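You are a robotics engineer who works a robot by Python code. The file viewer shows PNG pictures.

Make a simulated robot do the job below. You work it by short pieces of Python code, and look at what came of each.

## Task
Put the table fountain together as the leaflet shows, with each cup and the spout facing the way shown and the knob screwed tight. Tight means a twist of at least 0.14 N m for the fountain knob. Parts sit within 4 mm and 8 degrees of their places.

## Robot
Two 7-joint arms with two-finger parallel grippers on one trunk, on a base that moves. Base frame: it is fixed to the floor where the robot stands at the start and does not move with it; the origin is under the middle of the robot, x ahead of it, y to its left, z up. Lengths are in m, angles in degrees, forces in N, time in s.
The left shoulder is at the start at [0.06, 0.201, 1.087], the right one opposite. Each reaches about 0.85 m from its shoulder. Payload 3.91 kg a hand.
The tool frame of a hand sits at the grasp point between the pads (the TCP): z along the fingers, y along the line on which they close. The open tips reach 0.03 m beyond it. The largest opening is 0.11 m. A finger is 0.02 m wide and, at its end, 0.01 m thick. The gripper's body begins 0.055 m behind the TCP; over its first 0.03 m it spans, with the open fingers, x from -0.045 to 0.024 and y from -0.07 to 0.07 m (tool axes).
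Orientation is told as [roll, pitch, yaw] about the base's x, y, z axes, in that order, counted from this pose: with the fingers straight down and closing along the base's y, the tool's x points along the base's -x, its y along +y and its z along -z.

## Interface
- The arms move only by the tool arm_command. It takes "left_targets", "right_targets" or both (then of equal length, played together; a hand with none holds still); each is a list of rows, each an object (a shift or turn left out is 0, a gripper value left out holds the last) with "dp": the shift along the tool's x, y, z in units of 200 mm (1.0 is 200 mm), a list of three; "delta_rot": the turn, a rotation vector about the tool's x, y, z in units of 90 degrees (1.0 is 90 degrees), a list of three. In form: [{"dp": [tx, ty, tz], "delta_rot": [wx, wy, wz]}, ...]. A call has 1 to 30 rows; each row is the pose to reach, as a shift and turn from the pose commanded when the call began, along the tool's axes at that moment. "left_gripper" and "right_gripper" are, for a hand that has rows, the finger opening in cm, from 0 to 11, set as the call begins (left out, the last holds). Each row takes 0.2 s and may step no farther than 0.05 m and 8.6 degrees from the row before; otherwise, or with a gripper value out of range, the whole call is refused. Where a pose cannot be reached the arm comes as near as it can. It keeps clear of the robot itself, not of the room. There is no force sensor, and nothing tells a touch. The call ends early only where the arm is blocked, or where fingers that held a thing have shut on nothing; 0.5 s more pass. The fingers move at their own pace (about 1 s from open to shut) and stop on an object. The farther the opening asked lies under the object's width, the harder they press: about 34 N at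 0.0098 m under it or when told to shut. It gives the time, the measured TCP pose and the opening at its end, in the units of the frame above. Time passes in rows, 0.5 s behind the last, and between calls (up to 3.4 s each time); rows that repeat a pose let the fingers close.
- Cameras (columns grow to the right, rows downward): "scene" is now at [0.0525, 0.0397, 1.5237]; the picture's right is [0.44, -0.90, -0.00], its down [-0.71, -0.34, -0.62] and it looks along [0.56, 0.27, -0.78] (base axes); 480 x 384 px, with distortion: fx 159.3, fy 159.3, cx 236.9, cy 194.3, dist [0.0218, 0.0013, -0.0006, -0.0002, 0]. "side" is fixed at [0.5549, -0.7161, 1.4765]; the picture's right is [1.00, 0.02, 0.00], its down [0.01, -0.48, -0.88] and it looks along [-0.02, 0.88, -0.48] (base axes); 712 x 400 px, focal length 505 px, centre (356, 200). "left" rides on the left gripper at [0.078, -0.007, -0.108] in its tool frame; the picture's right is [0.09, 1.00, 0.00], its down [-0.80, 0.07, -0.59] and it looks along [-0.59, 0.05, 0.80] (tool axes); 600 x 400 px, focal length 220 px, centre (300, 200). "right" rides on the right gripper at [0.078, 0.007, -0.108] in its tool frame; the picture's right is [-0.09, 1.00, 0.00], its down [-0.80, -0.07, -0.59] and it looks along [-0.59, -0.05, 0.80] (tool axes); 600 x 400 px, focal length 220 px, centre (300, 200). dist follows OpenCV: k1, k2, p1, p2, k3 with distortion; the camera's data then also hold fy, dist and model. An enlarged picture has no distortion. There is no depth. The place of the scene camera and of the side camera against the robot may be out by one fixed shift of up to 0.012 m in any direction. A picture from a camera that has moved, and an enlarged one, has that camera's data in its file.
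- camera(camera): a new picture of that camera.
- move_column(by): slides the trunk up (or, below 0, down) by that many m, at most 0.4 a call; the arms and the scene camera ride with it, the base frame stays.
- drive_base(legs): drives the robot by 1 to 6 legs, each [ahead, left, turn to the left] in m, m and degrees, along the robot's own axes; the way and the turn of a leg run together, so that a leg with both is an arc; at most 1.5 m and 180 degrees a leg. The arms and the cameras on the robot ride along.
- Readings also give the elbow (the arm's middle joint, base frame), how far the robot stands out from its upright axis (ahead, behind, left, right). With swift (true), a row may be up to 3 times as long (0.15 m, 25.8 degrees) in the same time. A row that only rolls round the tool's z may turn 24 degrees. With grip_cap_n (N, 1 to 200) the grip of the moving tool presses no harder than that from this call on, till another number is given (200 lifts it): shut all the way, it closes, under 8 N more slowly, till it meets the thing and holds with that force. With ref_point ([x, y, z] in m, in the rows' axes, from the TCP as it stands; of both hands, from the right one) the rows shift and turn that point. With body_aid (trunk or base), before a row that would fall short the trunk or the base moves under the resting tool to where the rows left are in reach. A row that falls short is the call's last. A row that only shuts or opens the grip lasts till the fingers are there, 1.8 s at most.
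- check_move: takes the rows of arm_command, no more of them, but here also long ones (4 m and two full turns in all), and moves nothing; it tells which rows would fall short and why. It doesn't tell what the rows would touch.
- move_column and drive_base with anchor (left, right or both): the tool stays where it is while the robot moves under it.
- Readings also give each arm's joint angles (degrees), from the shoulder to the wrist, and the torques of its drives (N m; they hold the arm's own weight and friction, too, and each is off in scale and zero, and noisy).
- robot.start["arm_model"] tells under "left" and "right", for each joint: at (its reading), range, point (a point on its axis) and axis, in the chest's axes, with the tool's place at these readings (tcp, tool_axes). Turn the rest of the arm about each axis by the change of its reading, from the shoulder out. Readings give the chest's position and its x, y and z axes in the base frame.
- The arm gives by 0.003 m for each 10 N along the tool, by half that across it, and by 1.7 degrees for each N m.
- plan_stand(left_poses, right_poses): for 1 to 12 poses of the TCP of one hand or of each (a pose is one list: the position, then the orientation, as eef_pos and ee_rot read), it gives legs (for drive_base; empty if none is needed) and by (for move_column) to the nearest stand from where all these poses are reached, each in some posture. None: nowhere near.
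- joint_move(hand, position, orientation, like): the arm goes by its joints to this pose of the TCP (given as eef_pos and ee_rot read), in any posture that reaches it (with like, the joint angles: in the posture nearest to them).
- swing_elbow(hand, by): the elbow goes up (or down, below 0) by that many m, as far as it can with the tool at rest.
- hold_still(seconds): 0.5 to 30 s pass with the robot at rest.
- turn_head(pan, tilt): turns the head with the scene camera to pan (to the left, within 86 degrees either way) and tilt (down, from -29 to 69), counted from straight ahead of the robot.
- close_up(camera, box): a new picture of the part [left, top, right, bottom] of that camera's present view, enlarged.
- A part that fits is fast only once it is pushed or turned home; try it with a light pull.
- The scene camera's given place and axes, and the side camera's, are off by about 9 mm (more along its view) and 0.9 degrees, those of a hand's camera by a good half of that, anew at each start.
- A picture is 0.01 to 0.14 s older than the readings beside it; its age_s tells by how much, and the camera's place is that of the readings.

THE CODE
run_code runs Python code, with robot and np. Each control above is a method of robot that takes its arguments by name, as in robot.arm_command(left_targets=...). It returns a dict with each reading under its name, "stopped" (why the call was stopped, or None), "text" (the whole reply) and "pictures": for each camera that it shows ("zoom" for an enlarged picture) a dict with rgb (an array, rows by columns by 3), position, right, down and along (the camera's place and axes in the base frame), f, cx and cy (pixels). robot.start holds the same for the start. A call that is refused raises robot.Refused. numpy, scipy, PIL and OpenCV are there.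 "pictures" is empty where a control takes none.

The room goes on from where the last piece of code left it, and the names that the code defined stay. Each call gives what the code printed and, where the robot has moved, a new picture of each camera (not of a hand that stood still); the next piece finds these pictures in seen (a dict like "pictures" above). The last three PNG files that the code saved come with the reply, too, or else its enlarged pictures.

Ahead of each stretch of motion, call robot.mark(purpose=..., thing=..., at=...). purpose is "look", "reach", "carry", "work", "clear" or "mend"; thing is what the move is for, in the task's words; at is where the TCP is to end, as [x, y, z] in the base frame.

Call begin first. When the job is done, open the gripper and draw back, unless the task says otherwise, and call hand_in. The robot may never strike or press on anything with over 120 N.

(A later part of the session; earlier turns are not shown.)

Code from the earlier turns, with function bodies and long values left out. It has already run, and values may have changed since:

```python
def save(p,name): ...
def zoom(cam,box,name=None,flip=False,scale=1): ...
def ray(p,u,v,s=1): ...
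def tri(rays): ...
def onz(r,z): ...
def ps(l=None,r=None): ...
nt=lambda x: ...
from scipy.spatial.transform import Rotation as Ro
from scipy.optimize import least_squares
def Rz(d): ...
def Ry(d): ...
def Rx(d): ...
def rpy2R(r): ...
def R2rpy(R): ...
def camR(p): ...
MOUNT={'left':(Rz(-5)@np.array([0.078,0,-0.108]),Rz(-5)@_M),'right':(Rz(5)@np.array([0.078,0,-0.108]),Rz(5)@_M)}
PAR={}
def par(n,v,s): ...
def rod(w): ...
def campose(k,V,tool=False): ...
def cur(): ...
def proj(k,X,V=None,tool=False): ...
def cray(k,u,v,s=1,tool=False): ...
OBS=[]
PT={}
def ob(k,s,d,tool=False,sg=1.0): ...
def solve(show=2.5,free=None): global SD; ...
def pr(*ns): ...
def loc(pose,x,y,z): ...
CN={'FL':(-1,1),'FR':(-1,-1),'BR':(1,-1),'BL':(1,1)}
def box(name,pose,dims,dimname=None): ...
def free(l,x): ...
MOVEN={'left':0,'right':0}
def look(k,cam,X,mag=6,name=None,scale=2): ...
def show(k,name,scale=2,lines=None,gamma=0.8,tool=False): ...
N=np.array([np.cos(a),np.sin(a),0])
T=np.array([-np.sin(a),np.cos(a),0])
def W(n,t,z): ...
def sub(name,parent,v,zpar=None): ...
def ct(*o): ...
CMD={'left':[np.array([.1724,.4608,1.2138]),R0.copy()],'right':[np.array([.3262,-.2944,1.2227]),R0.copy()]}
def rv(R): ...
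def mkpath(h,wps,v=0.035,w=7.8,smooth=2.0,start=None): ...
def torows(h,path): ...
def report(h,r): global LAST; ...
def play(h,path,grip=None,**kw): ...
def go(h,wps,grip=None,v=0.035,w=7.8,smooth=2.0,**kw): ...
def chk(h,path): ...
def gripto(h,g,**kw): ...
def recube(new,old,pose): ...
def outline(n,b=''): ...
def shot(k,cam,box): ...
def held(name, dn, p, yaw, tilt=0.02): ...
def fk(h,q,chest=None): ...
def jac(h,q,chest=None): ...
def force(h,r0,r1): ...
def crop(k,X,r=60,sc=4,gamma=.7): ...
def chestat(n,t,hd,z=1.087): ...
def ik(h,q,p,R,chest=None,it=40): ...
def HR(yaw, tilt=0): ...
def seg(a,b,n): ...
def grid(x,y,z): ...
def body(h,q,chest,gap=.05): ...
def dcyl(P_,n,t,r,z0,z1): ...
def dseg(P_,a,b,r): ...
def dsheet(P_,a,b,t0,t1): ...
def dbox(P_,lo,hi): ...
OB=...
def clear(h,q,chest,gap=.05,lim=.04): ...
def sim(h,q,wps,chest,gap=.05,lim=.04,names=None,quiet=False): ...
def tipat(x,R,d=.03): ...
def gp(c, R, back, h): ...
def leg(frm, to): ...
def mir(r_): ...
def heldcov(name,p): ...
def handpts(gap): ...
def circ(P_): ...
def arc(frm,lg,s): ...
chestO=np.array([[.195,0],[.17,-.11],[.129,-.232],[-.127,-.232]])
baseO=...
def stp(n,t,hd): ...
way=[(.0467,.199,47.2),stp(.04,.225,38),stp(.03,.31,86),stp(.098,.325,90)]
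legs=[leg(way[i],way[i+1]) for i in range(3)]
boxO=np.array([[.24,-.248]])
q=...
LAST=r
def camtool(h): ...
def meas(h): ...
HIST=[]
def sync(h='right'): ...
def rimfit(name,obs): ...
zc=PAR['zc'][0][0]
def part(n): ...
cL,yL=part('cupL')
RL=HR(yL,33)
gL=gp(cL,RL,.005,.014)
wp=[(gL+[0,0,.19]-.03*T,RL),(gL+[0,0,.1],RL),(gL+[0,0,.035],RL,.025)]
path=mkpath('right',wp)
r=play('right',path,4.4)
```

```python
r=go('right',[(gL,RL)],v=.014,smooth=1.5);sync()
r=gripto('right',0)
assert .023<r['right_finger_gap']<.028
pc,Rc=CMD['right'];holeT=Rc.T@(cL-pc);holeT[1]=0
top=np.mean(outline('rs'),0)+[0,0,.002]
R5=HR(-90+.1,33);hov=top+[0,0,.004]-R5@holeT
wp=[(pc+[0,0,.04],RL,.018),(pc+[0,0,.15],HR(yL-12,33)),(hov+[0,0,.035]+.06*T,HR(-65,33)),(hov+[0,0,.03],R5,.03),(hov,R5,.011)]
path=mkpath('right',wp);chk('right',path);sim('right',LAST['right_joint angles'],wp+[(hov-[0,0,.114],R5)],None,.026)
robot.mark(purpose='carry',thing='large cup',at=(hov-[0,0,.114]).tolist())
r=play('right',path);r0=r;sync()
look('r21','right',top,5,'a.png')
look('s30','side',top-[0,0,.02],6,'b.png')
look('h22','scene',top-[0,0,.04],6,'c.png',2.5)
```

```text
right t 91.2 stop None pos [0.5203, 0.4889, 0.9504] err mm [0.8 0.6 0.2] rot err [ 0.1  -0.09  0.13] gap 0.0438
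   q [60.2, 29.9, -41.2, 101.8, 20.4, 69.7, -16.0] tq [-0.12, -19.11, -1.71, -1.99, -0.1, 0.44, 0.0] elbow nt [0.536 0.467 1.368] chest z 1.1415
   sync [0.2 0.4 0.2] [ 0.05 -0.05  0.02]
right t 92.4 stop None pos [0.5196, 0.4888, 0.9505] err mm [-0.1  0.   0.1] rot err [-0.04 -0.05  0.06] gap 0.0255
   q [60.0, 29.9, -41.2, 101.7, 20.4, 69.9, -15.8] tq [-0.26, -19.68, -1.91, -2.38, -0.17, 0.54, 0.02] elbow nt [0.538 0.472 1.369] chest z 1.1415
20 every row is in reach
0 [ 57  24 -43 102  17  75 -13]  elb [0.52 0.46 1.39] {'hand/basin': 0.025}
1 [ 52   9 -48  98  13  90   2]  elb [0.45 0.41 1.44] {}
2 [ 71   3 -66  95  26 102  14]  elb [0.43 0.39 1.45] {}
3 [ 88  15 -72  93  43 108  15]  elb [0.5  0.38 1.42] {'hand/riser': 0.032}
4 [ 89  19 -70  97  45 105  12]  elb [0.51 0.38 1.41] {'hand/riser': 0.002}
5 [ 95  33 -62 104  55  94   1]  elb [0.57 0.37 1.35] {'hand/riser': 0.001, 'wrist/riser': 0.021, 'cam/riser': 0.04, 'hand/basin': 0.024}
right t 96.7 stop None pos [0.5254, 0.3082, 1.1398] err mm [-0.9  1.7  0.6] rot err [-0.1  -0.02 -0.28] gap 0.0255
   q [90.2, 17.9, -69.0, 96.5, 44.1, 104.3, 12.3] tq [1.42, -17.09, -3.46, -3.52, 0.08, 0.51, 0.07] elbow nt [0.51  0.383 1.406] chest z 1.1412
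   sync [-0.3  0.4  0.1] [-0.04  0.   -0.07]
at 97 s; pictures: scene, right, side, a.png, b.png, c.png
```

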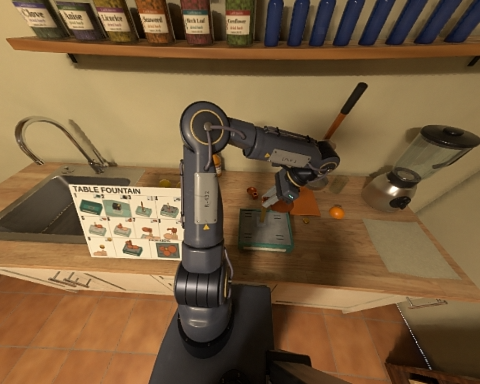

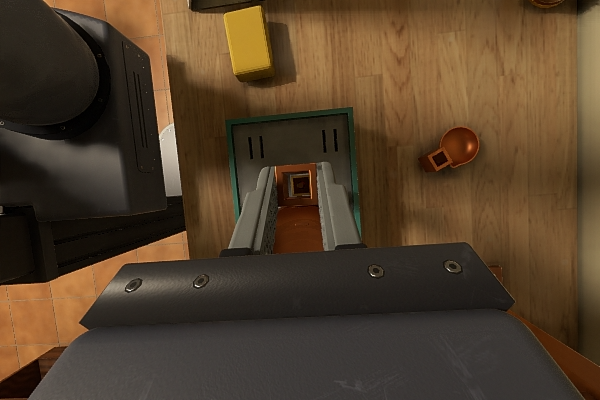

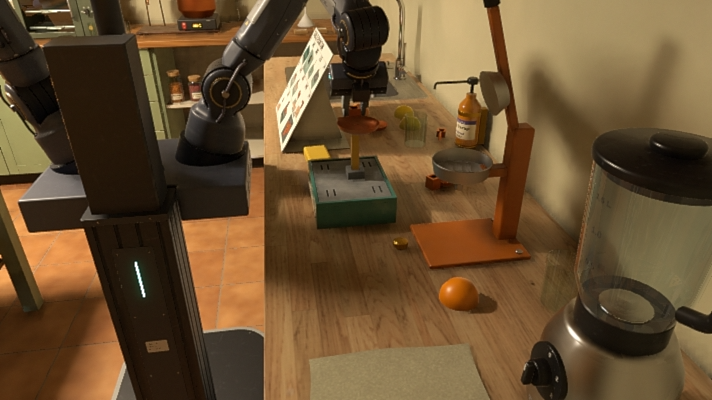

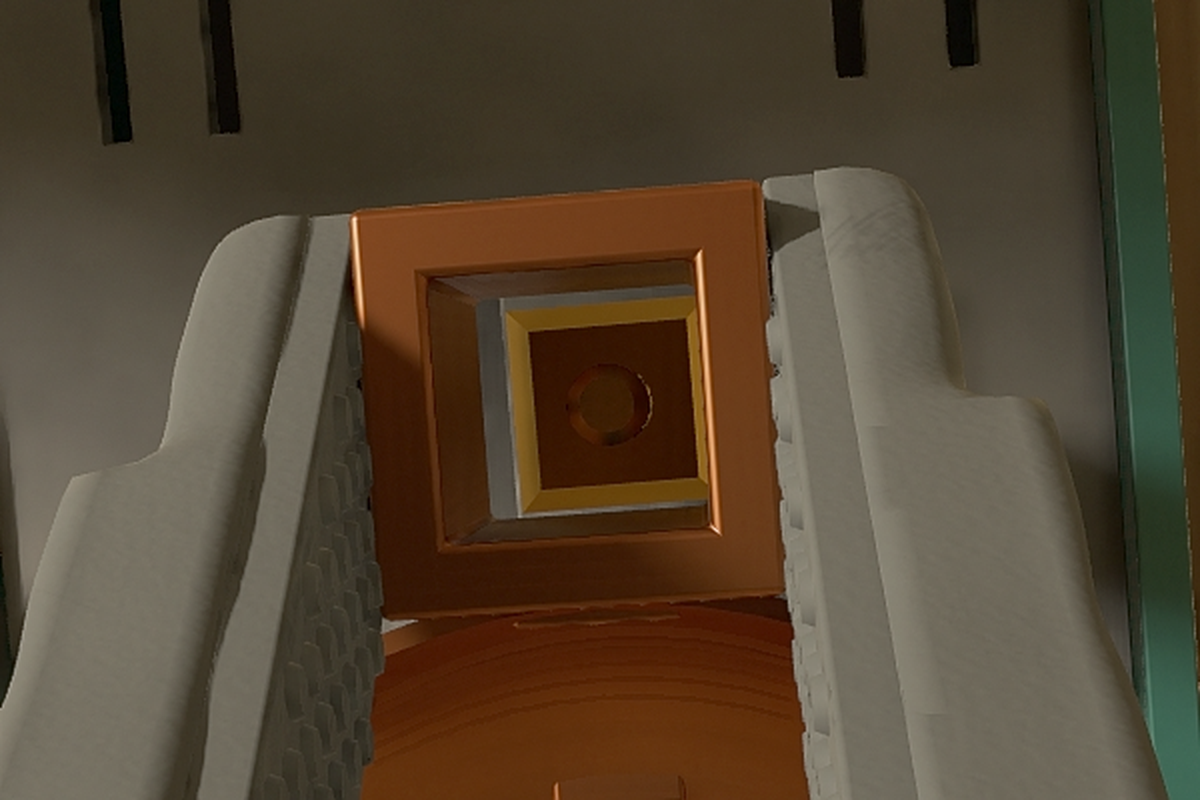

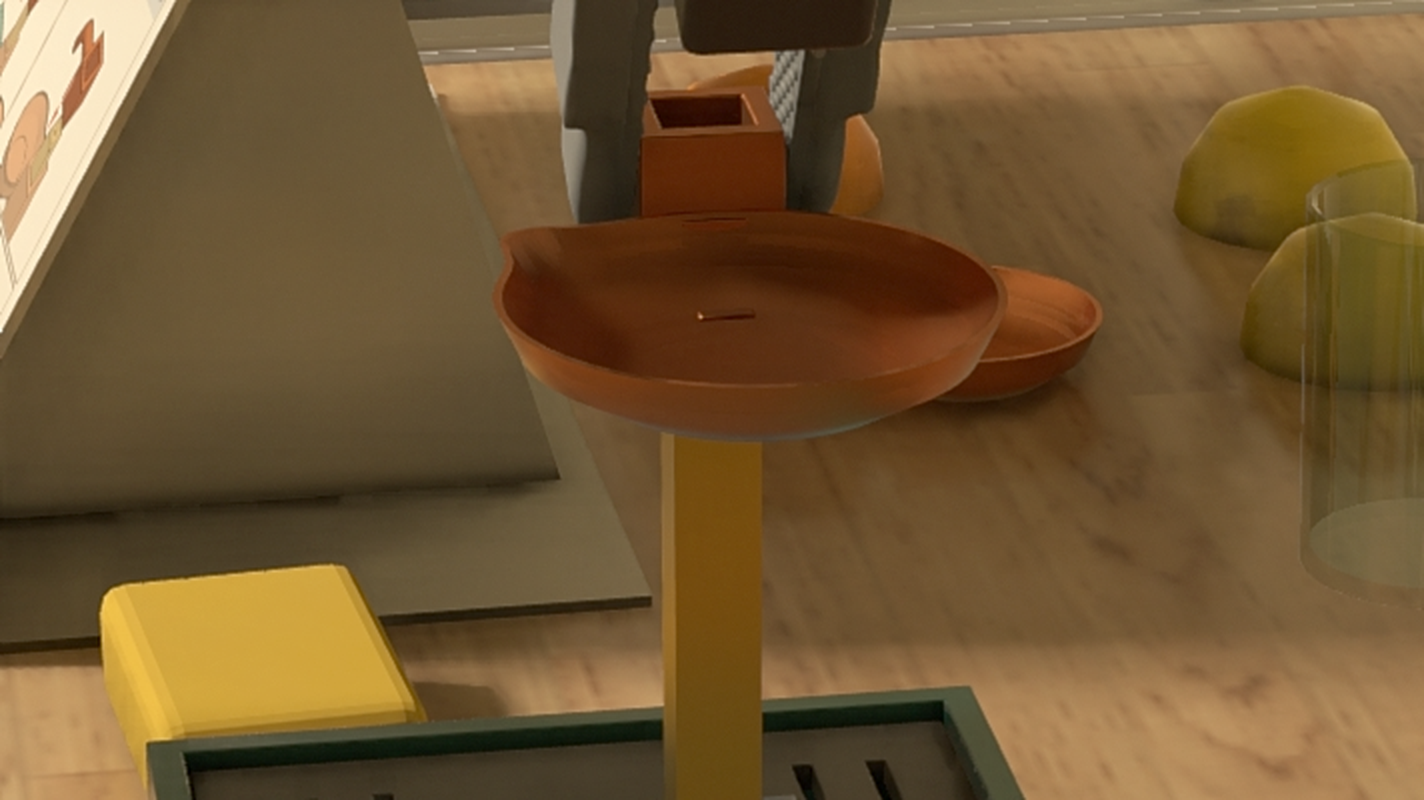

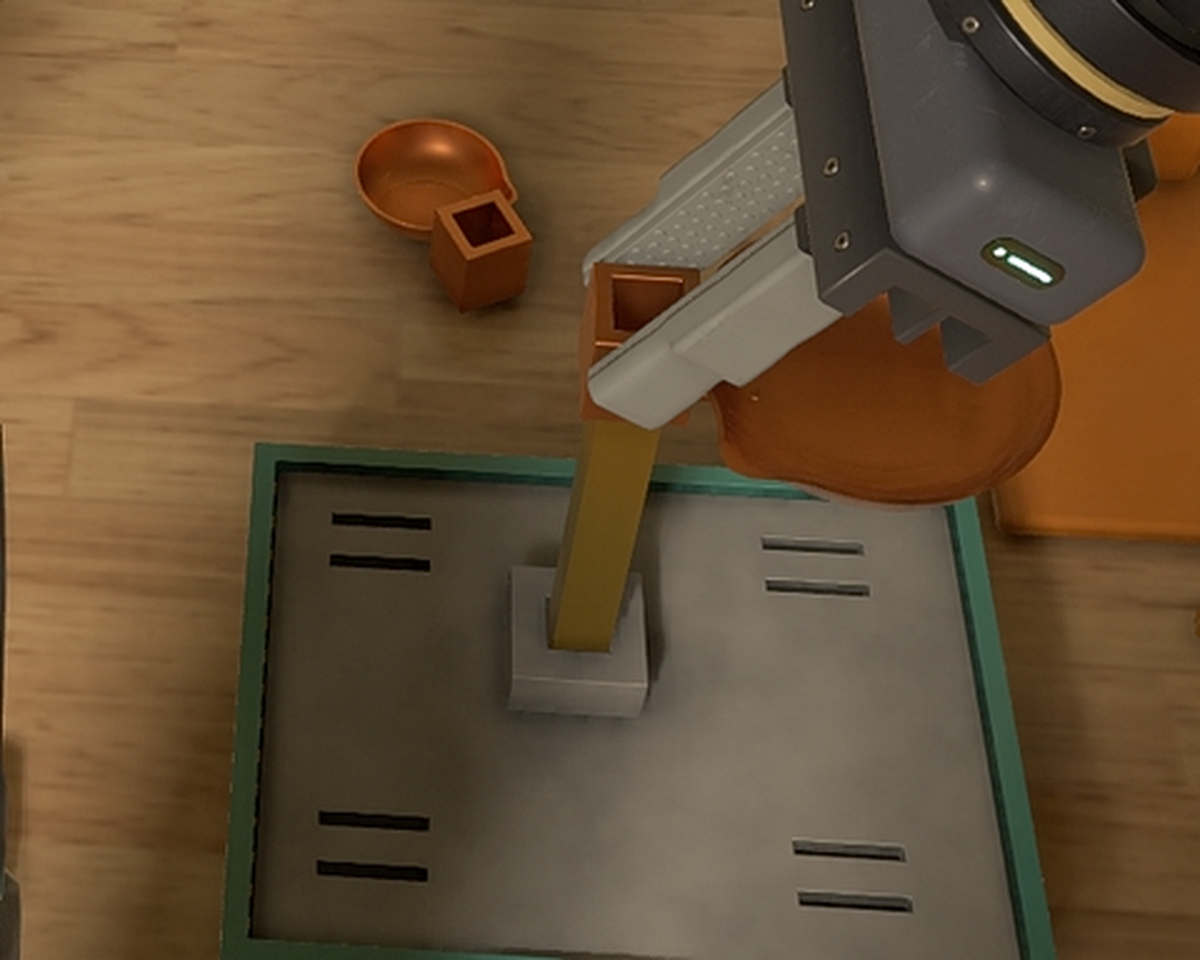

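```python
def heldhub(name,dn):
    pt=held(name,dn,top+[0,0,.004],10.8,tilt=.006)
    if 'hubh' not in PAR: par('hubh',.0173,.001)
    for c,(i,j) in CN.items(): PT[f'{name}_i{c}']=lambda V,i=i,j=j:pt(V,i*V['hubh'][0]/2,j*V['hubh'][0]/2,0)
def slide(name,zseat,press=.002):
    v=PAR[name][0];tp=np.mean(outline('rs'),0)+[0,0,.002];off=v[:3]-tp;print('off',nt(off),'yaw',v[3]-PAR['rs'][0][3])
    assert np.abs(off[:2]).max()<.003
    pc,Rc=CMD['right'];Rn=rod([-v[4],-v[5],0])@Rz(PAR['rs'][0][3]-v[3])@Rc
    mouth=pc+Rc@holeT-off-Rn@holeT;home=mouth+[0,0,zseat-tp[2]];r0=LAST
    r=go('right',[(mouth+[0,0,.001],Rn,.003),(mouth-[0,0,.008],Rn,.005),(home+[0,0,.006],Rn,.014),(home-[0,0,press],Rn,.004)],smooth=1.5);force('right',r0,r)
    print('above seat',r['right_eef_pos'][2]-home[2]);return home
heldhub('kL','cupL_d')
ob('r21',2,{'kL_FL':(349,211),'kL_BL':(761,179),'kL_BR':(786,594),'kL_FR':(383,621),'kL_iFL':(476,298),'kL_iFR':(491,521),'rs_FL':(505,311),'rs_FR':(521,513)},sg=1.5)
ob('s30',2,{'kL_FR':(641,138),'kL_BR':(785,131),'kL_BL':(766,86)})
ob('h22',2.5,{'kL_BL':(594,263),'kL_FL':(593,343),'kL_BR':(700,268),'bas_BL':(255,442),'cupS_FL':(433,209),'cupS_BR':(500,190)} and {'kL_BL':(594,263),'kL_FL':(593,343),'kL_BR':(700,268),'bas_BL':(255,442),'cupS_BL':(433,209),'cupS_BR':(500,190),'cupS_FR':(533,238),'cupS_FL':(466,259),'cupS_bFL':(461,312)})
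solve();pr('kL','hubh','rs')
zc=PAR['zc'][0][0];zB=zc+.0515+.0236
home=slide('kL',zB)
look('s31','side',top-[0,0,.08],6,'b.png')
look('h23','scene',top-[0,0,.08],6,'c.png',2.5)
```

```text
rms 0.48730269972057944
kL [ 0.5232  0.3178  1.1006  9.8497 -0.0002 -0.0002] +- [0.0004 0.0005 0.0008 0.2792 0.0043 0.0047]
hubh [0.0169] +- [0.0003]
rs [ 0.5246  0.3184  0.9357 10.8196  0.0035 -0.0019] +- [0.0004 0.0004 0.0008 0.3865 0.0037 0.0033]
off [-0.0011  0.0002  0.0049] yaw -0.9699083913016082
right t 99.7 stop None pos [0.5267, 0.3065, 1.0263] err mm [-0.6 -0.4  3.5] rot err [ 0.16 -0.16 -0.39] gap 0.0255
   q [95.7, 32.5, -61.3, 103.1, 54.6, 94.5, 0.6] tq [2.58, -14.89, -3.16, -1.7, -0.27, -0.37, 0.08] elbow nt [0.567 0.365 1.348] chest z 1.1411
   force by hand (n,t,z) [-2.3 -0.9 -6.7]
above seat 0.001527053965954206
at 100 s; pictures: scene, right, side, b.png, c.png
```

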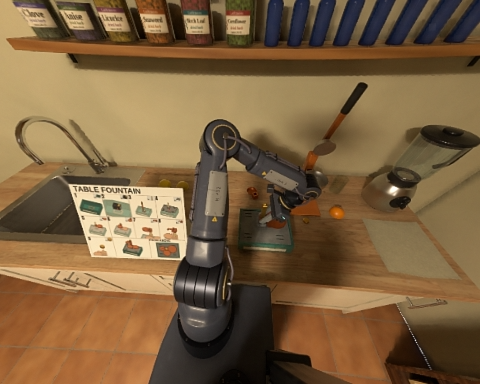

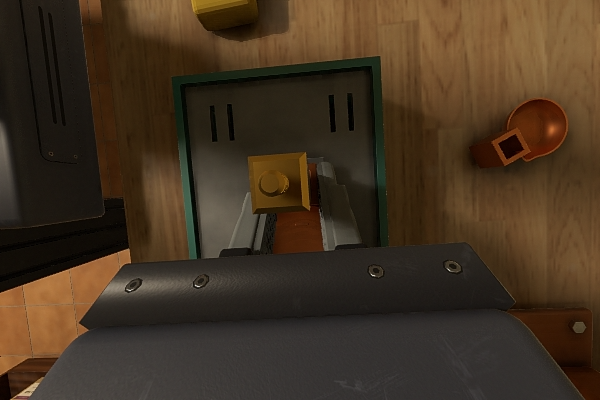

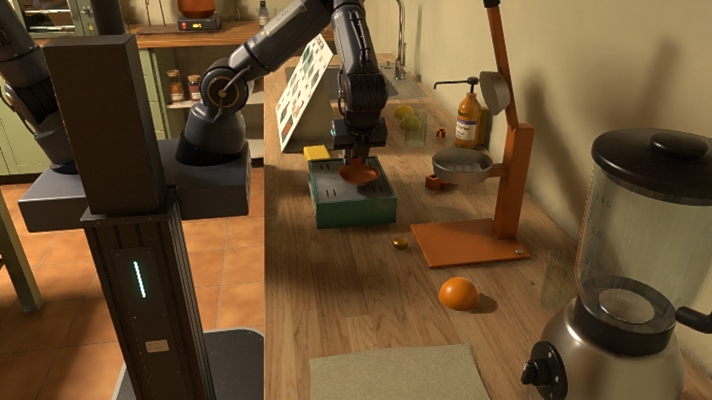

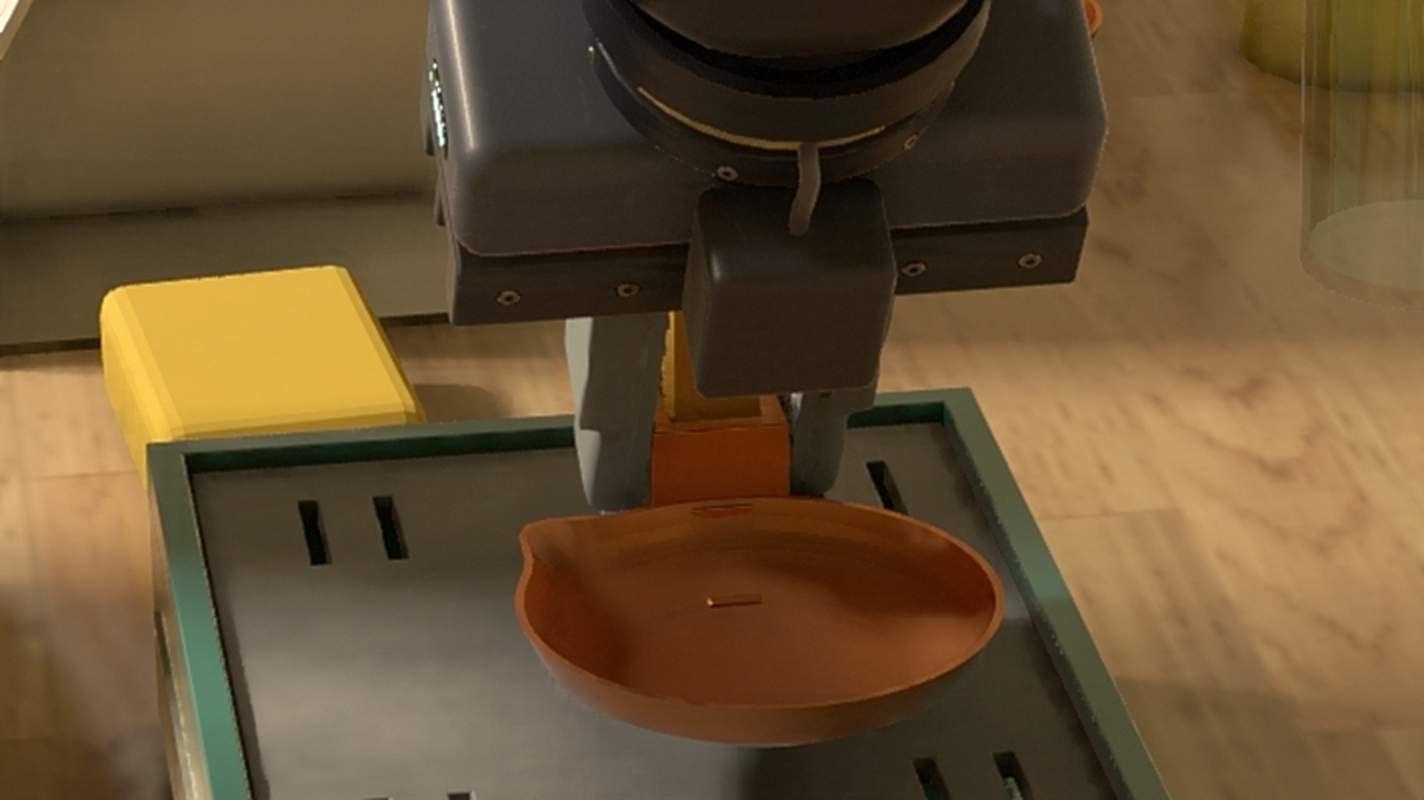

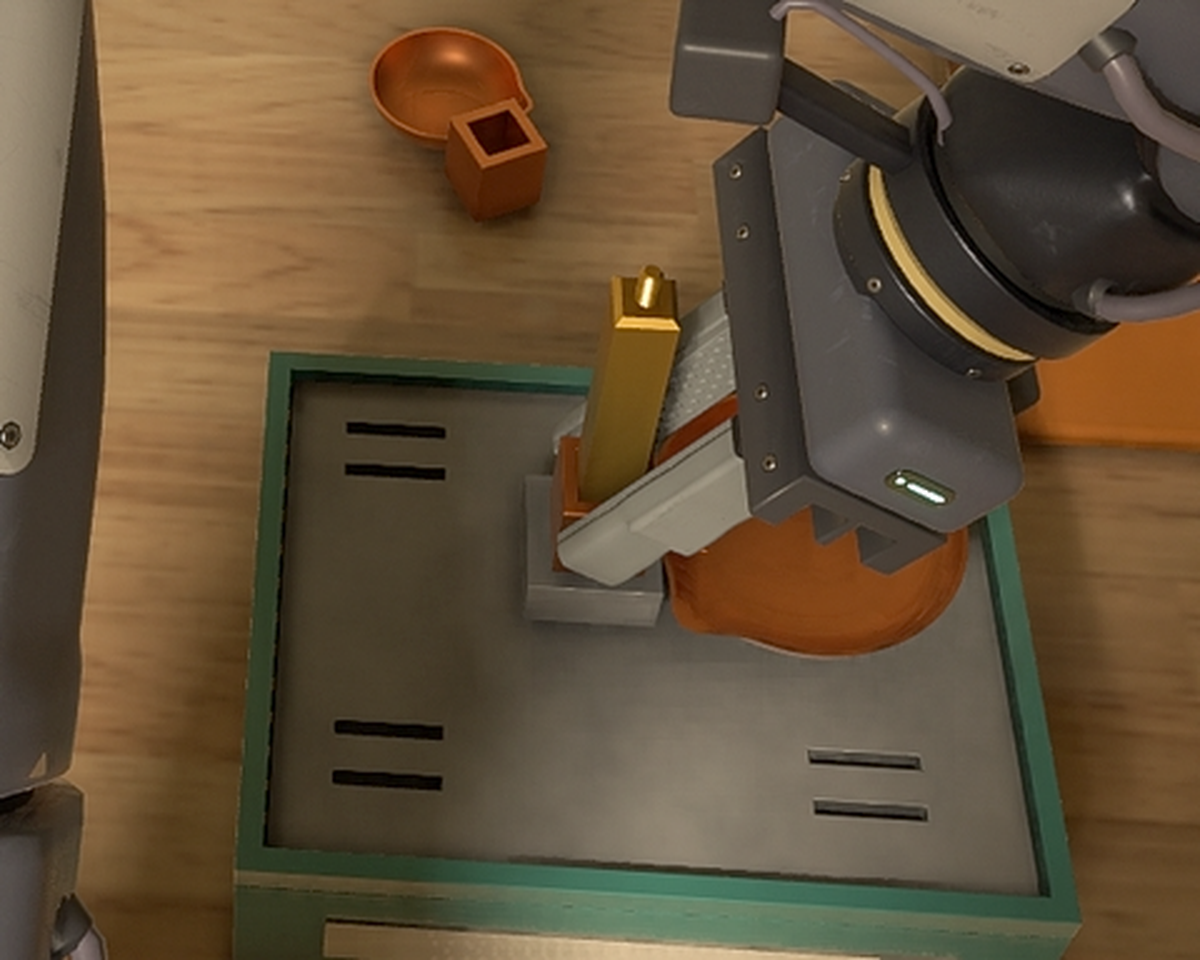

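```python
cM,yM=part('cupM');print(nt(cM),yM)
for tl in(20,25,30):
    RM=HR(yM,tl);gM=gp(cM,RM,.004,.0135)
    st=(home+[0,0,.001],CMD['right'][1])
    wp=[(home+[0,0,.03]-.004*T,None,.02),(home+[0,0,.125]-.004*T,HR(-86,30)),(W(.68,.42,1.15),HR(-20,tl)),(gM+[0,0,.13],RM),(gM+[0,0,.04],RM,.025)]
    path=[st]*3+mkpath('right',wp,start=st);print(tl,len(path))
    q=sim('right',LAST['right_joint angles'],wp+[(gM,RM)],None,.044,lim=.06)
    R6=HR(-180,tl);hv=gp(np.r_[top[:2],0],R6,.004,top[2]+.0175)
    sim('right',q,[(gM+[0,0,.13],RM),(W(.68,.42,1.15),HR(-50,tl)),(hv+[0,0,.035]+.04*T,HR(-155,tl)),(hv+[0,0,.03],R6),(hv-[0,0,.085],R6)],None,.026,lim=.06)
```

```text
[0.6618 0.6356 0.911 ] 14.420051344823893
20 28
0 [ 95  29 -63 101  52  98   3]  elb [0.56 0.37 1.36] {'wrist/riser': 0.027, 'cam/riser': 0.055, 'hand/basin': 0.039, 'hand/riser': 0.008}
1 [ 88  17 -70  94  41 104  11]  elb [0.5  0.39 1.41] {'wrist/riser': 0.056, 'hand/riser': 0.01}
2 [ 43   9 -52  83  14  91  14]  elb [0.45 0.42 1.44] {'hand/riser': 0.012}
3 [ 29  28 -38  71  12  87  11]  elb [0.48 0.53 1.39] {'cam/leaflet': 0.052}
4 [ 33  36 -36  76  16  76   8]  elb [0.5  0.55 1.36] {'cam/leaflet': 0.035}
5 [ 35  40 -35  76  18  71   6]  elb [0.51 0.56 1.34] {'fore/leaflet': 0.041, 'cam/leaflet': 0.058}
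0 [ 29  29 -38  71  13  87  11]  elb [0.48 0.53 1.39] {'fore/leaflet': 0.057, 'cam/leaflet': 0.037}
1 [ 41   5 -57  88  20  85  39]  elb [0.44 0.41 1.45] {'cam/leaflet': 0.058}
2 [ 80 -31 -39 116   7  59 122]  elb [0.24 0.35 1.47] {'hand/riser': 0.039}
3 [ 89 -27 -38 117  10  53 138]  elb [0.26 0.38 1.48] {'hand/riser': 0.033}
4 [ 70 -15 -60 129  26  30 118]  elb [0.33 0.35 1.48] {'hand/riser': 0.002, 'wrist/riser': 0.022, 'hand/basin': 0.054}
25 28
0 [ 95  29 -63 101  52  98   3]  elb [0.56 0.37 1.36] {'wrist/riser': 0.027, 'cam/riser': 0.055, 'hand/basin': 0.039, 'hand/riser': 0.008}
1 [ 88  17 -70  94  41 104  11]  elb [0.5  0.39 1.41] {'wrist/riser': 0.056, 'hand/riser': 0.01}
2 [ 47  13 -53  80  18  97  10]  elb [0.47 0.44 1.43] {'hand/riser': 0.012}
3 [ 31  32 -40  66  16  94   9]  elb [0.49 0.54 1.38] {}
4 [ 35  40 -38  71  19  83   6]  elb [0.51 0.56 1.34] {'cam/leaflet': 0.05, 'fore/leaflet': 0.059}
5 [ 37  44 -37  71  21  79   5]  elb [0.52 0.57 1.32] {'fore/leaflet': 0.039, 'hand/lemon': 0.057}
0 [ 31  32 -40  66  16  94   9]  elb [0.49 0.54 1.38] {'fore/leaflet': 0.055, 'cam/leaflet': 0.051}
1 [ 45   9 -58  86  27  90  34]  elb [0.45 0.42 1.44] {}
2 [ 83 -32 -40 119  14  57 114]  elb [0.23 0.36 1.47] {'hand/riser': 0.038}
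3 [ 93 -28 -37 120  16  49 131]  elb [0.25 0.39 1.48] {'hand/riser': 0.032}
4 [ 68 -18 -63 132  34  26 108]  elb [0.32 0.35 1.48] {'hand/riser': 0.001, 'wrist/riser': 0.025, 'hand/basin': 0.053}
30 28
0 [ 95  29 -63 101  52  98   3]  elb [0.56 0.37 1.36] {'wrist/riser': 0.027, 'cam/riser': 0.055, 'hand/basin': 0.039, 'hand/riser': 0.008}
1 [ 88  17 -70  94  41 104  11]  elb [0.5  0.39 1.41] {'wrist/riser': 0.056, 'hand/riser': 0.01}
2 [ 50  17 -53  77  22 103   8]  elb [0.48 0.45 1.42] {'hand/riser': 0.012}
3 [ 34  36 -40  61  19 101   8]  elb [0.5  0.55 1.36] {}
4 [ 37  44 -38  65  22  90   5]  elb [0.52 0.57 1.32] {'fore/leaflet': 0.054}
5 [ 39  48 -37  66  23  86   4]  elb [0.53 0.58 1.3 ] {'fore/leaflet': 0.033, 'hand/lemon': 0.049}
0 [ 34  36 -40  61  19 101   8]  elb [0.5  0.55 1.36] {'fore/leaflet': 0.05}
1 [ 49  12 -58  84  32  96  30]  elb [0.47 0.43 1.43] {}
2 [ 85 -32 -42 121  21  55 106]  elb [0.23 0.37 1.47] {'hand/riser': 0.038}
3 [ 97 -29 -37 123  23  46 122]  elb [0.25 0.4  1.47] {'hand/riser': 0.031}
4 [ 65 -21 -67 135  44  23  96]  elb [0.31 0.33 1.48] {'hand/riser': 0.001, 'wrist/riser': 0.029, 'hand/basin': 0.052}
at 100 s; pictures: none, as the robot has not moved
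```

```python
tl=24;RM=HR(yM,tl);gM=gp(cM,RM,.004,.0135)
wp=[(home+[0,0,.03]-.004*T,None,.02),(home+[0,0,.13]-.004*T,HR(-86,30)),(W(.68,.42,1.15),HR(-20,tl)),(gM+[0,0,.13]+.005*N,RM),(gM+[0,0,.055],RM,.025)]
path=[st]*3+mkpath('right',wp,start=st);chk('right',path)
robot.mark(purpose='reach',thing='middle cup',at=gM.tolist())
r=play('right',path,4.4);sync()
sim('right',LAST['right_joint angles'],[(gM,RM)],None,.044,lim=.06)
look('r22','right',cM+[0,0,.02],2.5);show('r22','a.png',2,[outline('cupM')])
look('s32','side',top-[0,0,.06],6,'b.png')
look('h24','scene',top-[0,0,.08],6,'c.png',2.5)
```

```text
28 every row is in reach
right t 105.8 stop None pos [0.5391, 0.7527, 1.0066] err mm [-0.9  2.  -0.3] rot err [-0.13  0.27 -0.2 ] gap 0.0443
   q [34.7, 37.4, -36.1, 71.2, 17.2, 83.3, 7.9] tq [-2.27, -22.86, -0.99, -4.14, 0.05, 0.29, -0.01] elbow nt [0.503 0.552 1.354] chest z 1.1415
   sync [-0.2  0.4 -0.1] [-0.01  0.05 -0.01]
0 [ 37  43 -35  72  19  77   6]  elb [0.52 0.57 1.33] {'fore/leaflet': 0.04, 'hand/lemon': 0.059}
at 106 s; pictures: scene, right, side, a.png, b.png, c.png
```

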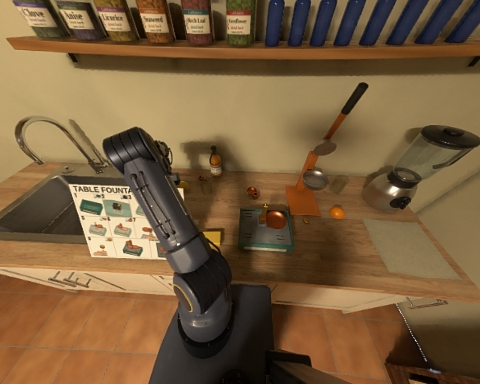

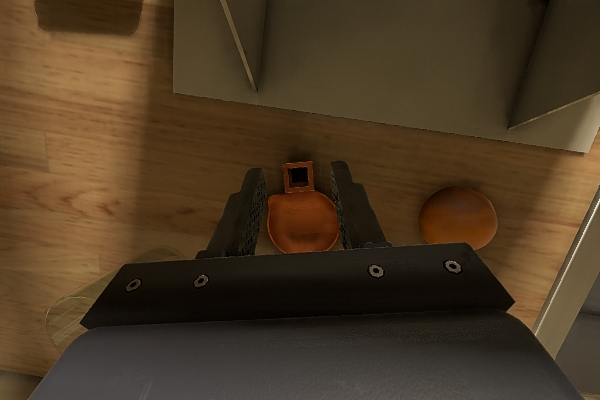

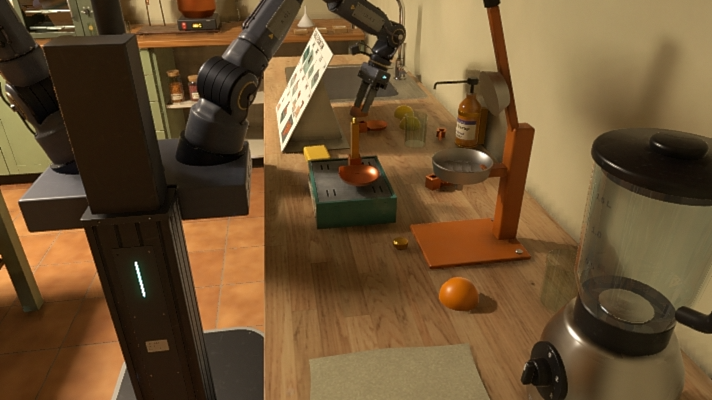

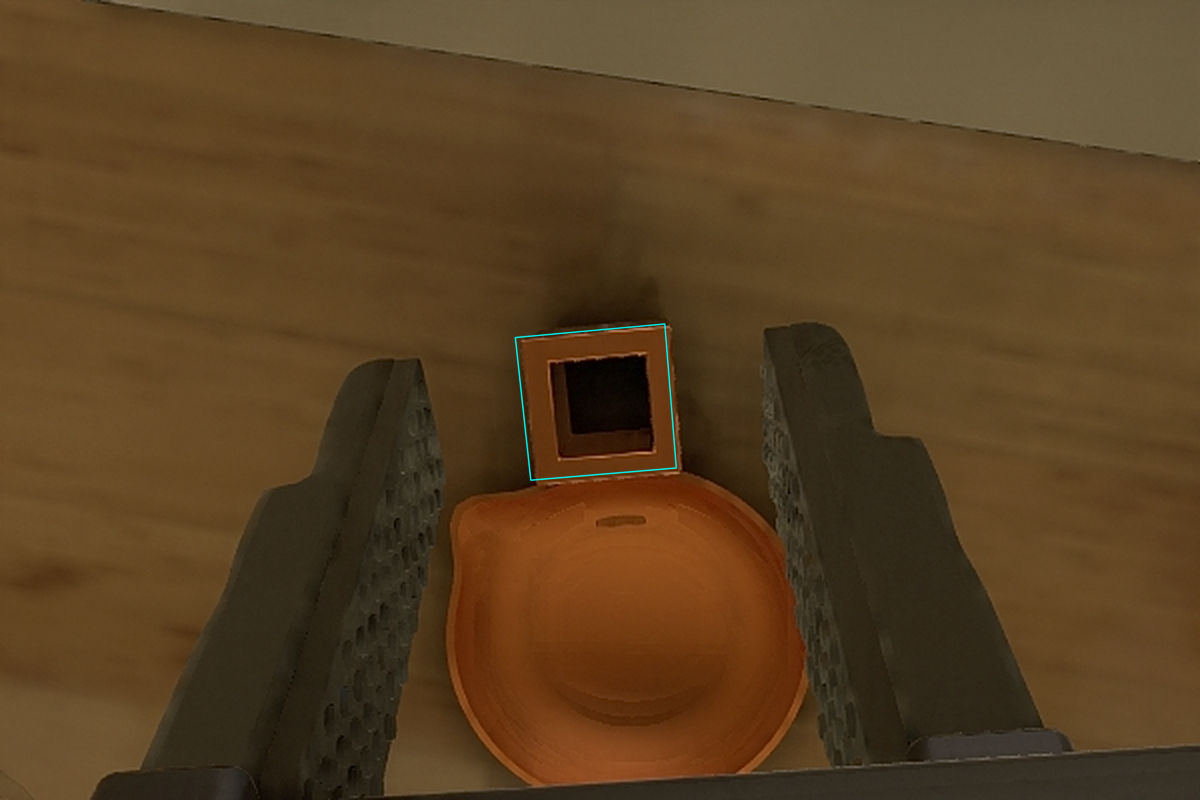

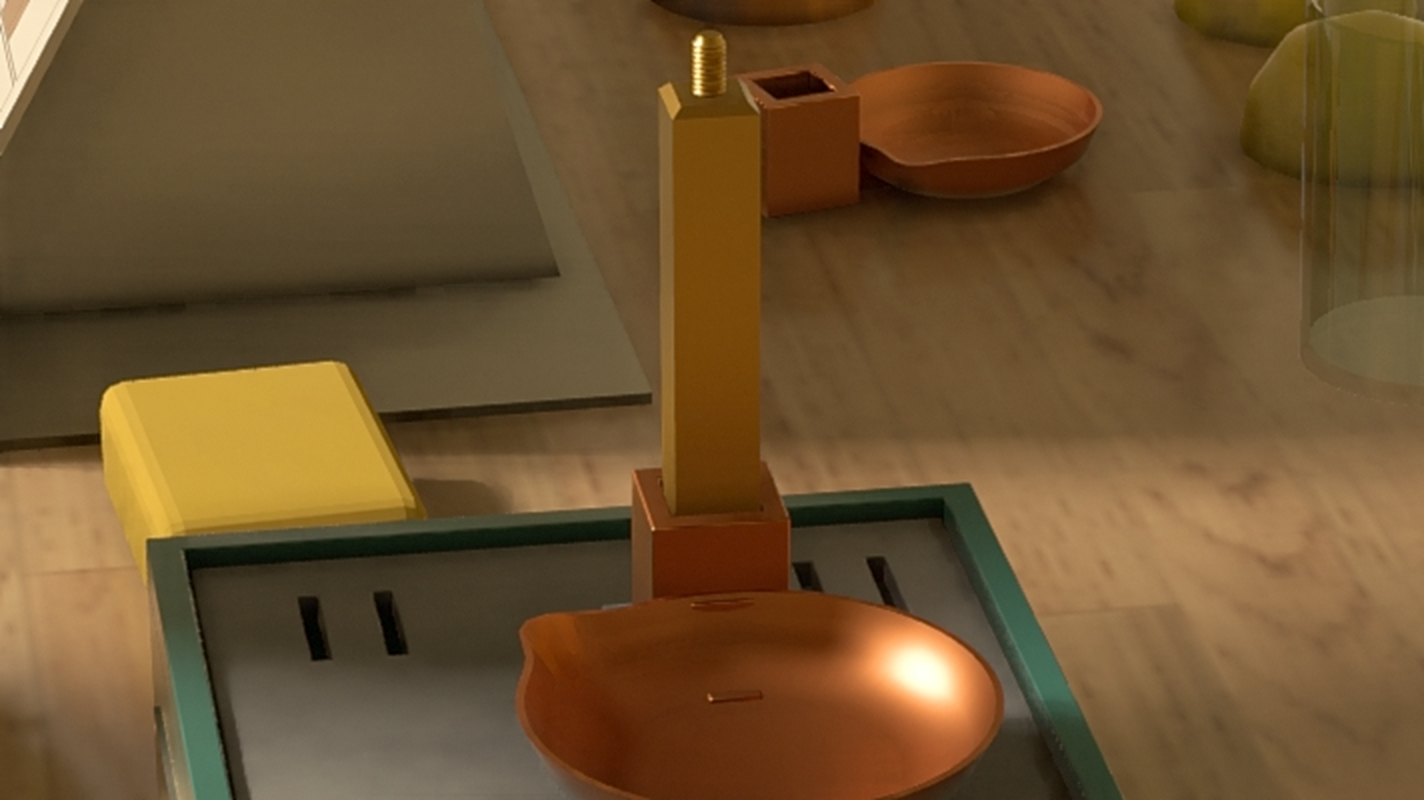

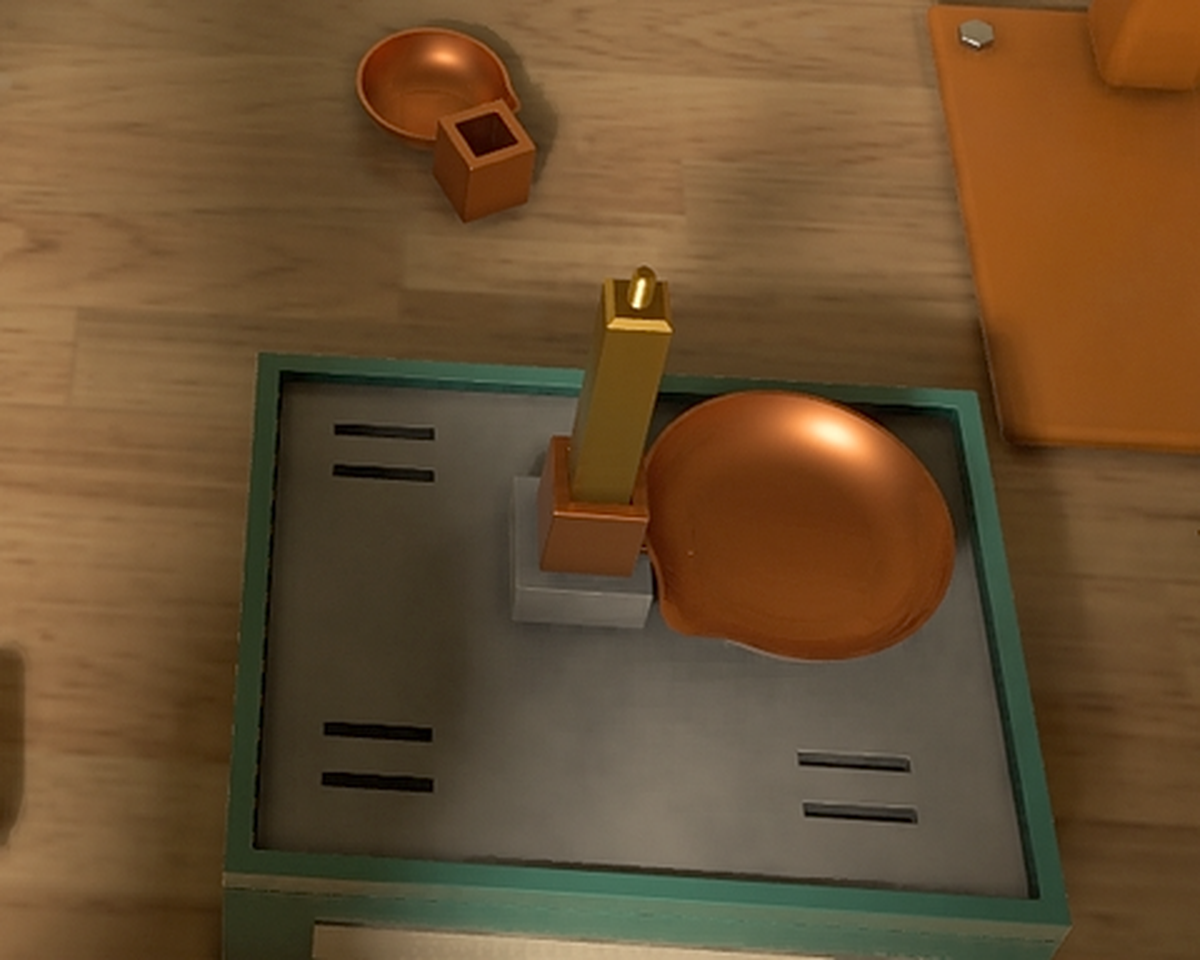

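```python
held('zL','cupL_d',np.r_[top[:2],zB],10.8)
ob('r22',2,{'cupM_FR':(520,339),'cupM_FL':(672,325),'cupM_BL':(682,472),'cupM_BR':(536,485)})
ob('s32',2,{'zL_FL':(631,471),'zL_BL':(766,461),'zL_FR':(652,531),'zL_BR':(791,521),'rs_FR':(672,119),'rs_BR':(761,113),'cupM_BR':(860,96),'cupM_BL':(817,62)})
ob('h24',2.5,{'zL_FL':(553,513),'zL_FR':(649,516),'zL_BL':(552,436),'zL_bFL':(540,571),'zL_bFR':(632,577),'rs_FL':(604,331),'rs_FR':(673,333),'bas_BL':(259,352),'bas_BR':(976,391),'bas_FL':(222,871),'bas_FR':(1072,926)})
solve();pr('cupM','zL','rs');print(zB)
cM,yM=part('cupM');RM=HR(yM,tl);gM=gp(cM,RM,.004,.0135)
r=go('right',[(gM+[0,0,.02],RM,.02),(gM,RM,.012)],smooth=1.5);sync()
r=gripto('right',0)
assert .023<r['right_finger_gap']<.028
pc,Rc=CMD['right'];holeT=Rc.T@(cM-pc);holeT[1]=0
top=np.mean(outline('rs'),0)+[0,0,.002]
R6=HR(-180+.3,tl);hov=top+[0,0,.004]-R6@holeT
wp=[(pc+[0,0,.04],RM,.022),(pc+[0,0,.14]+.005*N,HR(yM-22,tl)),(W(.68,.42,1.165),HR(-75,tl)),(hov+[0,0,.03]+.03*T,HR(-155,tl)),(hov+[0,0,.02],R6,.03)]
path=mkpath('right',wp,w=8.2);chk('right',path);sim('right',LAST['right_joint angles'],wp+[(hov-[0,0,.085],R6)],None,.026)
robot.mark(purpose='carry',thing='middle cup',at=(hov-[0,0,.085]).tolist())
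r=play('right',path);r0=r;sync()
look('r23','right',top+[0,0,.02],5,'a.png')
look('s33','side',top,6,'b.png')
look('h25','scene',top-[0,0,.02],6,'c.png',2.5)
```

```text
rms 0.490973266986156
cupM [ 0.5326  0.748  25.1362] +- [0.0005 0.0007 0.4861]
zL [ 0.5239  0.3179  0.9874 11.0813  0.0234  0.0057] +- [0.0005 0.0006 0.0008 0.7097 0.0115 0.0121]
rs [ 0.5246  0.3184  0.9356 10.8394  0.004  -0.0024] +- [0.0004 0.0004 0.0008 0.3802 0.0036 0.0032]
0.9860838676633532
right t 107.5 stop None pos [0.539, 0.7519, 0.9536] err mm [-1.   0.5  1.8] rot err [-0.08  0.18 -0.24] gap 0.0443
   q [36.5, 43.2, -36.0, 72.1, 20.3, 77.4, 5.4] tq [-2.88, -25.0, -1.34, -3.39, 0.03, 0.36, 0.04] elbow nt [0.514 0.572 1.327] chest z 1.1413
   sync [-0.3  0.1  0.1] [ 0.    0.04 -0.  ]
right t 108.5 stop None pos [0.5392, 0.7517, 0.9539] err mm [-0.5  0.2  2. ] rot err [-0.3   0.16 -0.15] gap 0.0253
   q [36.5, 43.3, -36.0, 72.0, 20.3, 77.6, 5.5] tq [-2.57, -24.6, -1.31, -3.83, 0.05, 0.36, -0.03] elbow nt [0.516 0.57  1.324] chest z 1.1413
28 every row is in reach
0 [ 35  39 -37  72  19  82   7]  elb [0.51 0.56 1.35] {}
1 [ 32  29 -42  69  23  91  26]  elb [0.48 0.52 1.39] {}
2 [ 37  -2 -60  91  23  80  62]  elb [0.41 0.38 1.46] {}
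3 [ 77 -33 -45 118   9  56 117]  elb [0.23 0.34 1.47] {'hand/riser': 0.032}
4 [ 88 -29 -40 121  12  48 134]  elb [0.25 0.38 1.48] {'hand/riser': 0.022}
5 [ 64 -20 -65 131  25  26 116]  elb [0.31 0.33 1.48] {'hand/riser': 0.002, 'wrist/riser': 0.024}
right t 115.2 stop None pos [0.517, 0.317, 1.1602] err mm [ 0.5  0.7 -0.4] rot err [0.   0.   0.22] gap 0.0253
   q [89.0, -28.2, -39.5, 120.5, 13.0, 47.7, 132.9] tq [1.14, -4.69, 0.21, -5.17, 0.39, -0.36, -0.03] elbow nt [0.254 0.384 1.478] chest z 1.1424
   sync [ 0.1  0.1 -0. ] [-0.    0.01  0.02]
at 115 s; pictures: scene, right, side, a.png, b.png, c.png
```

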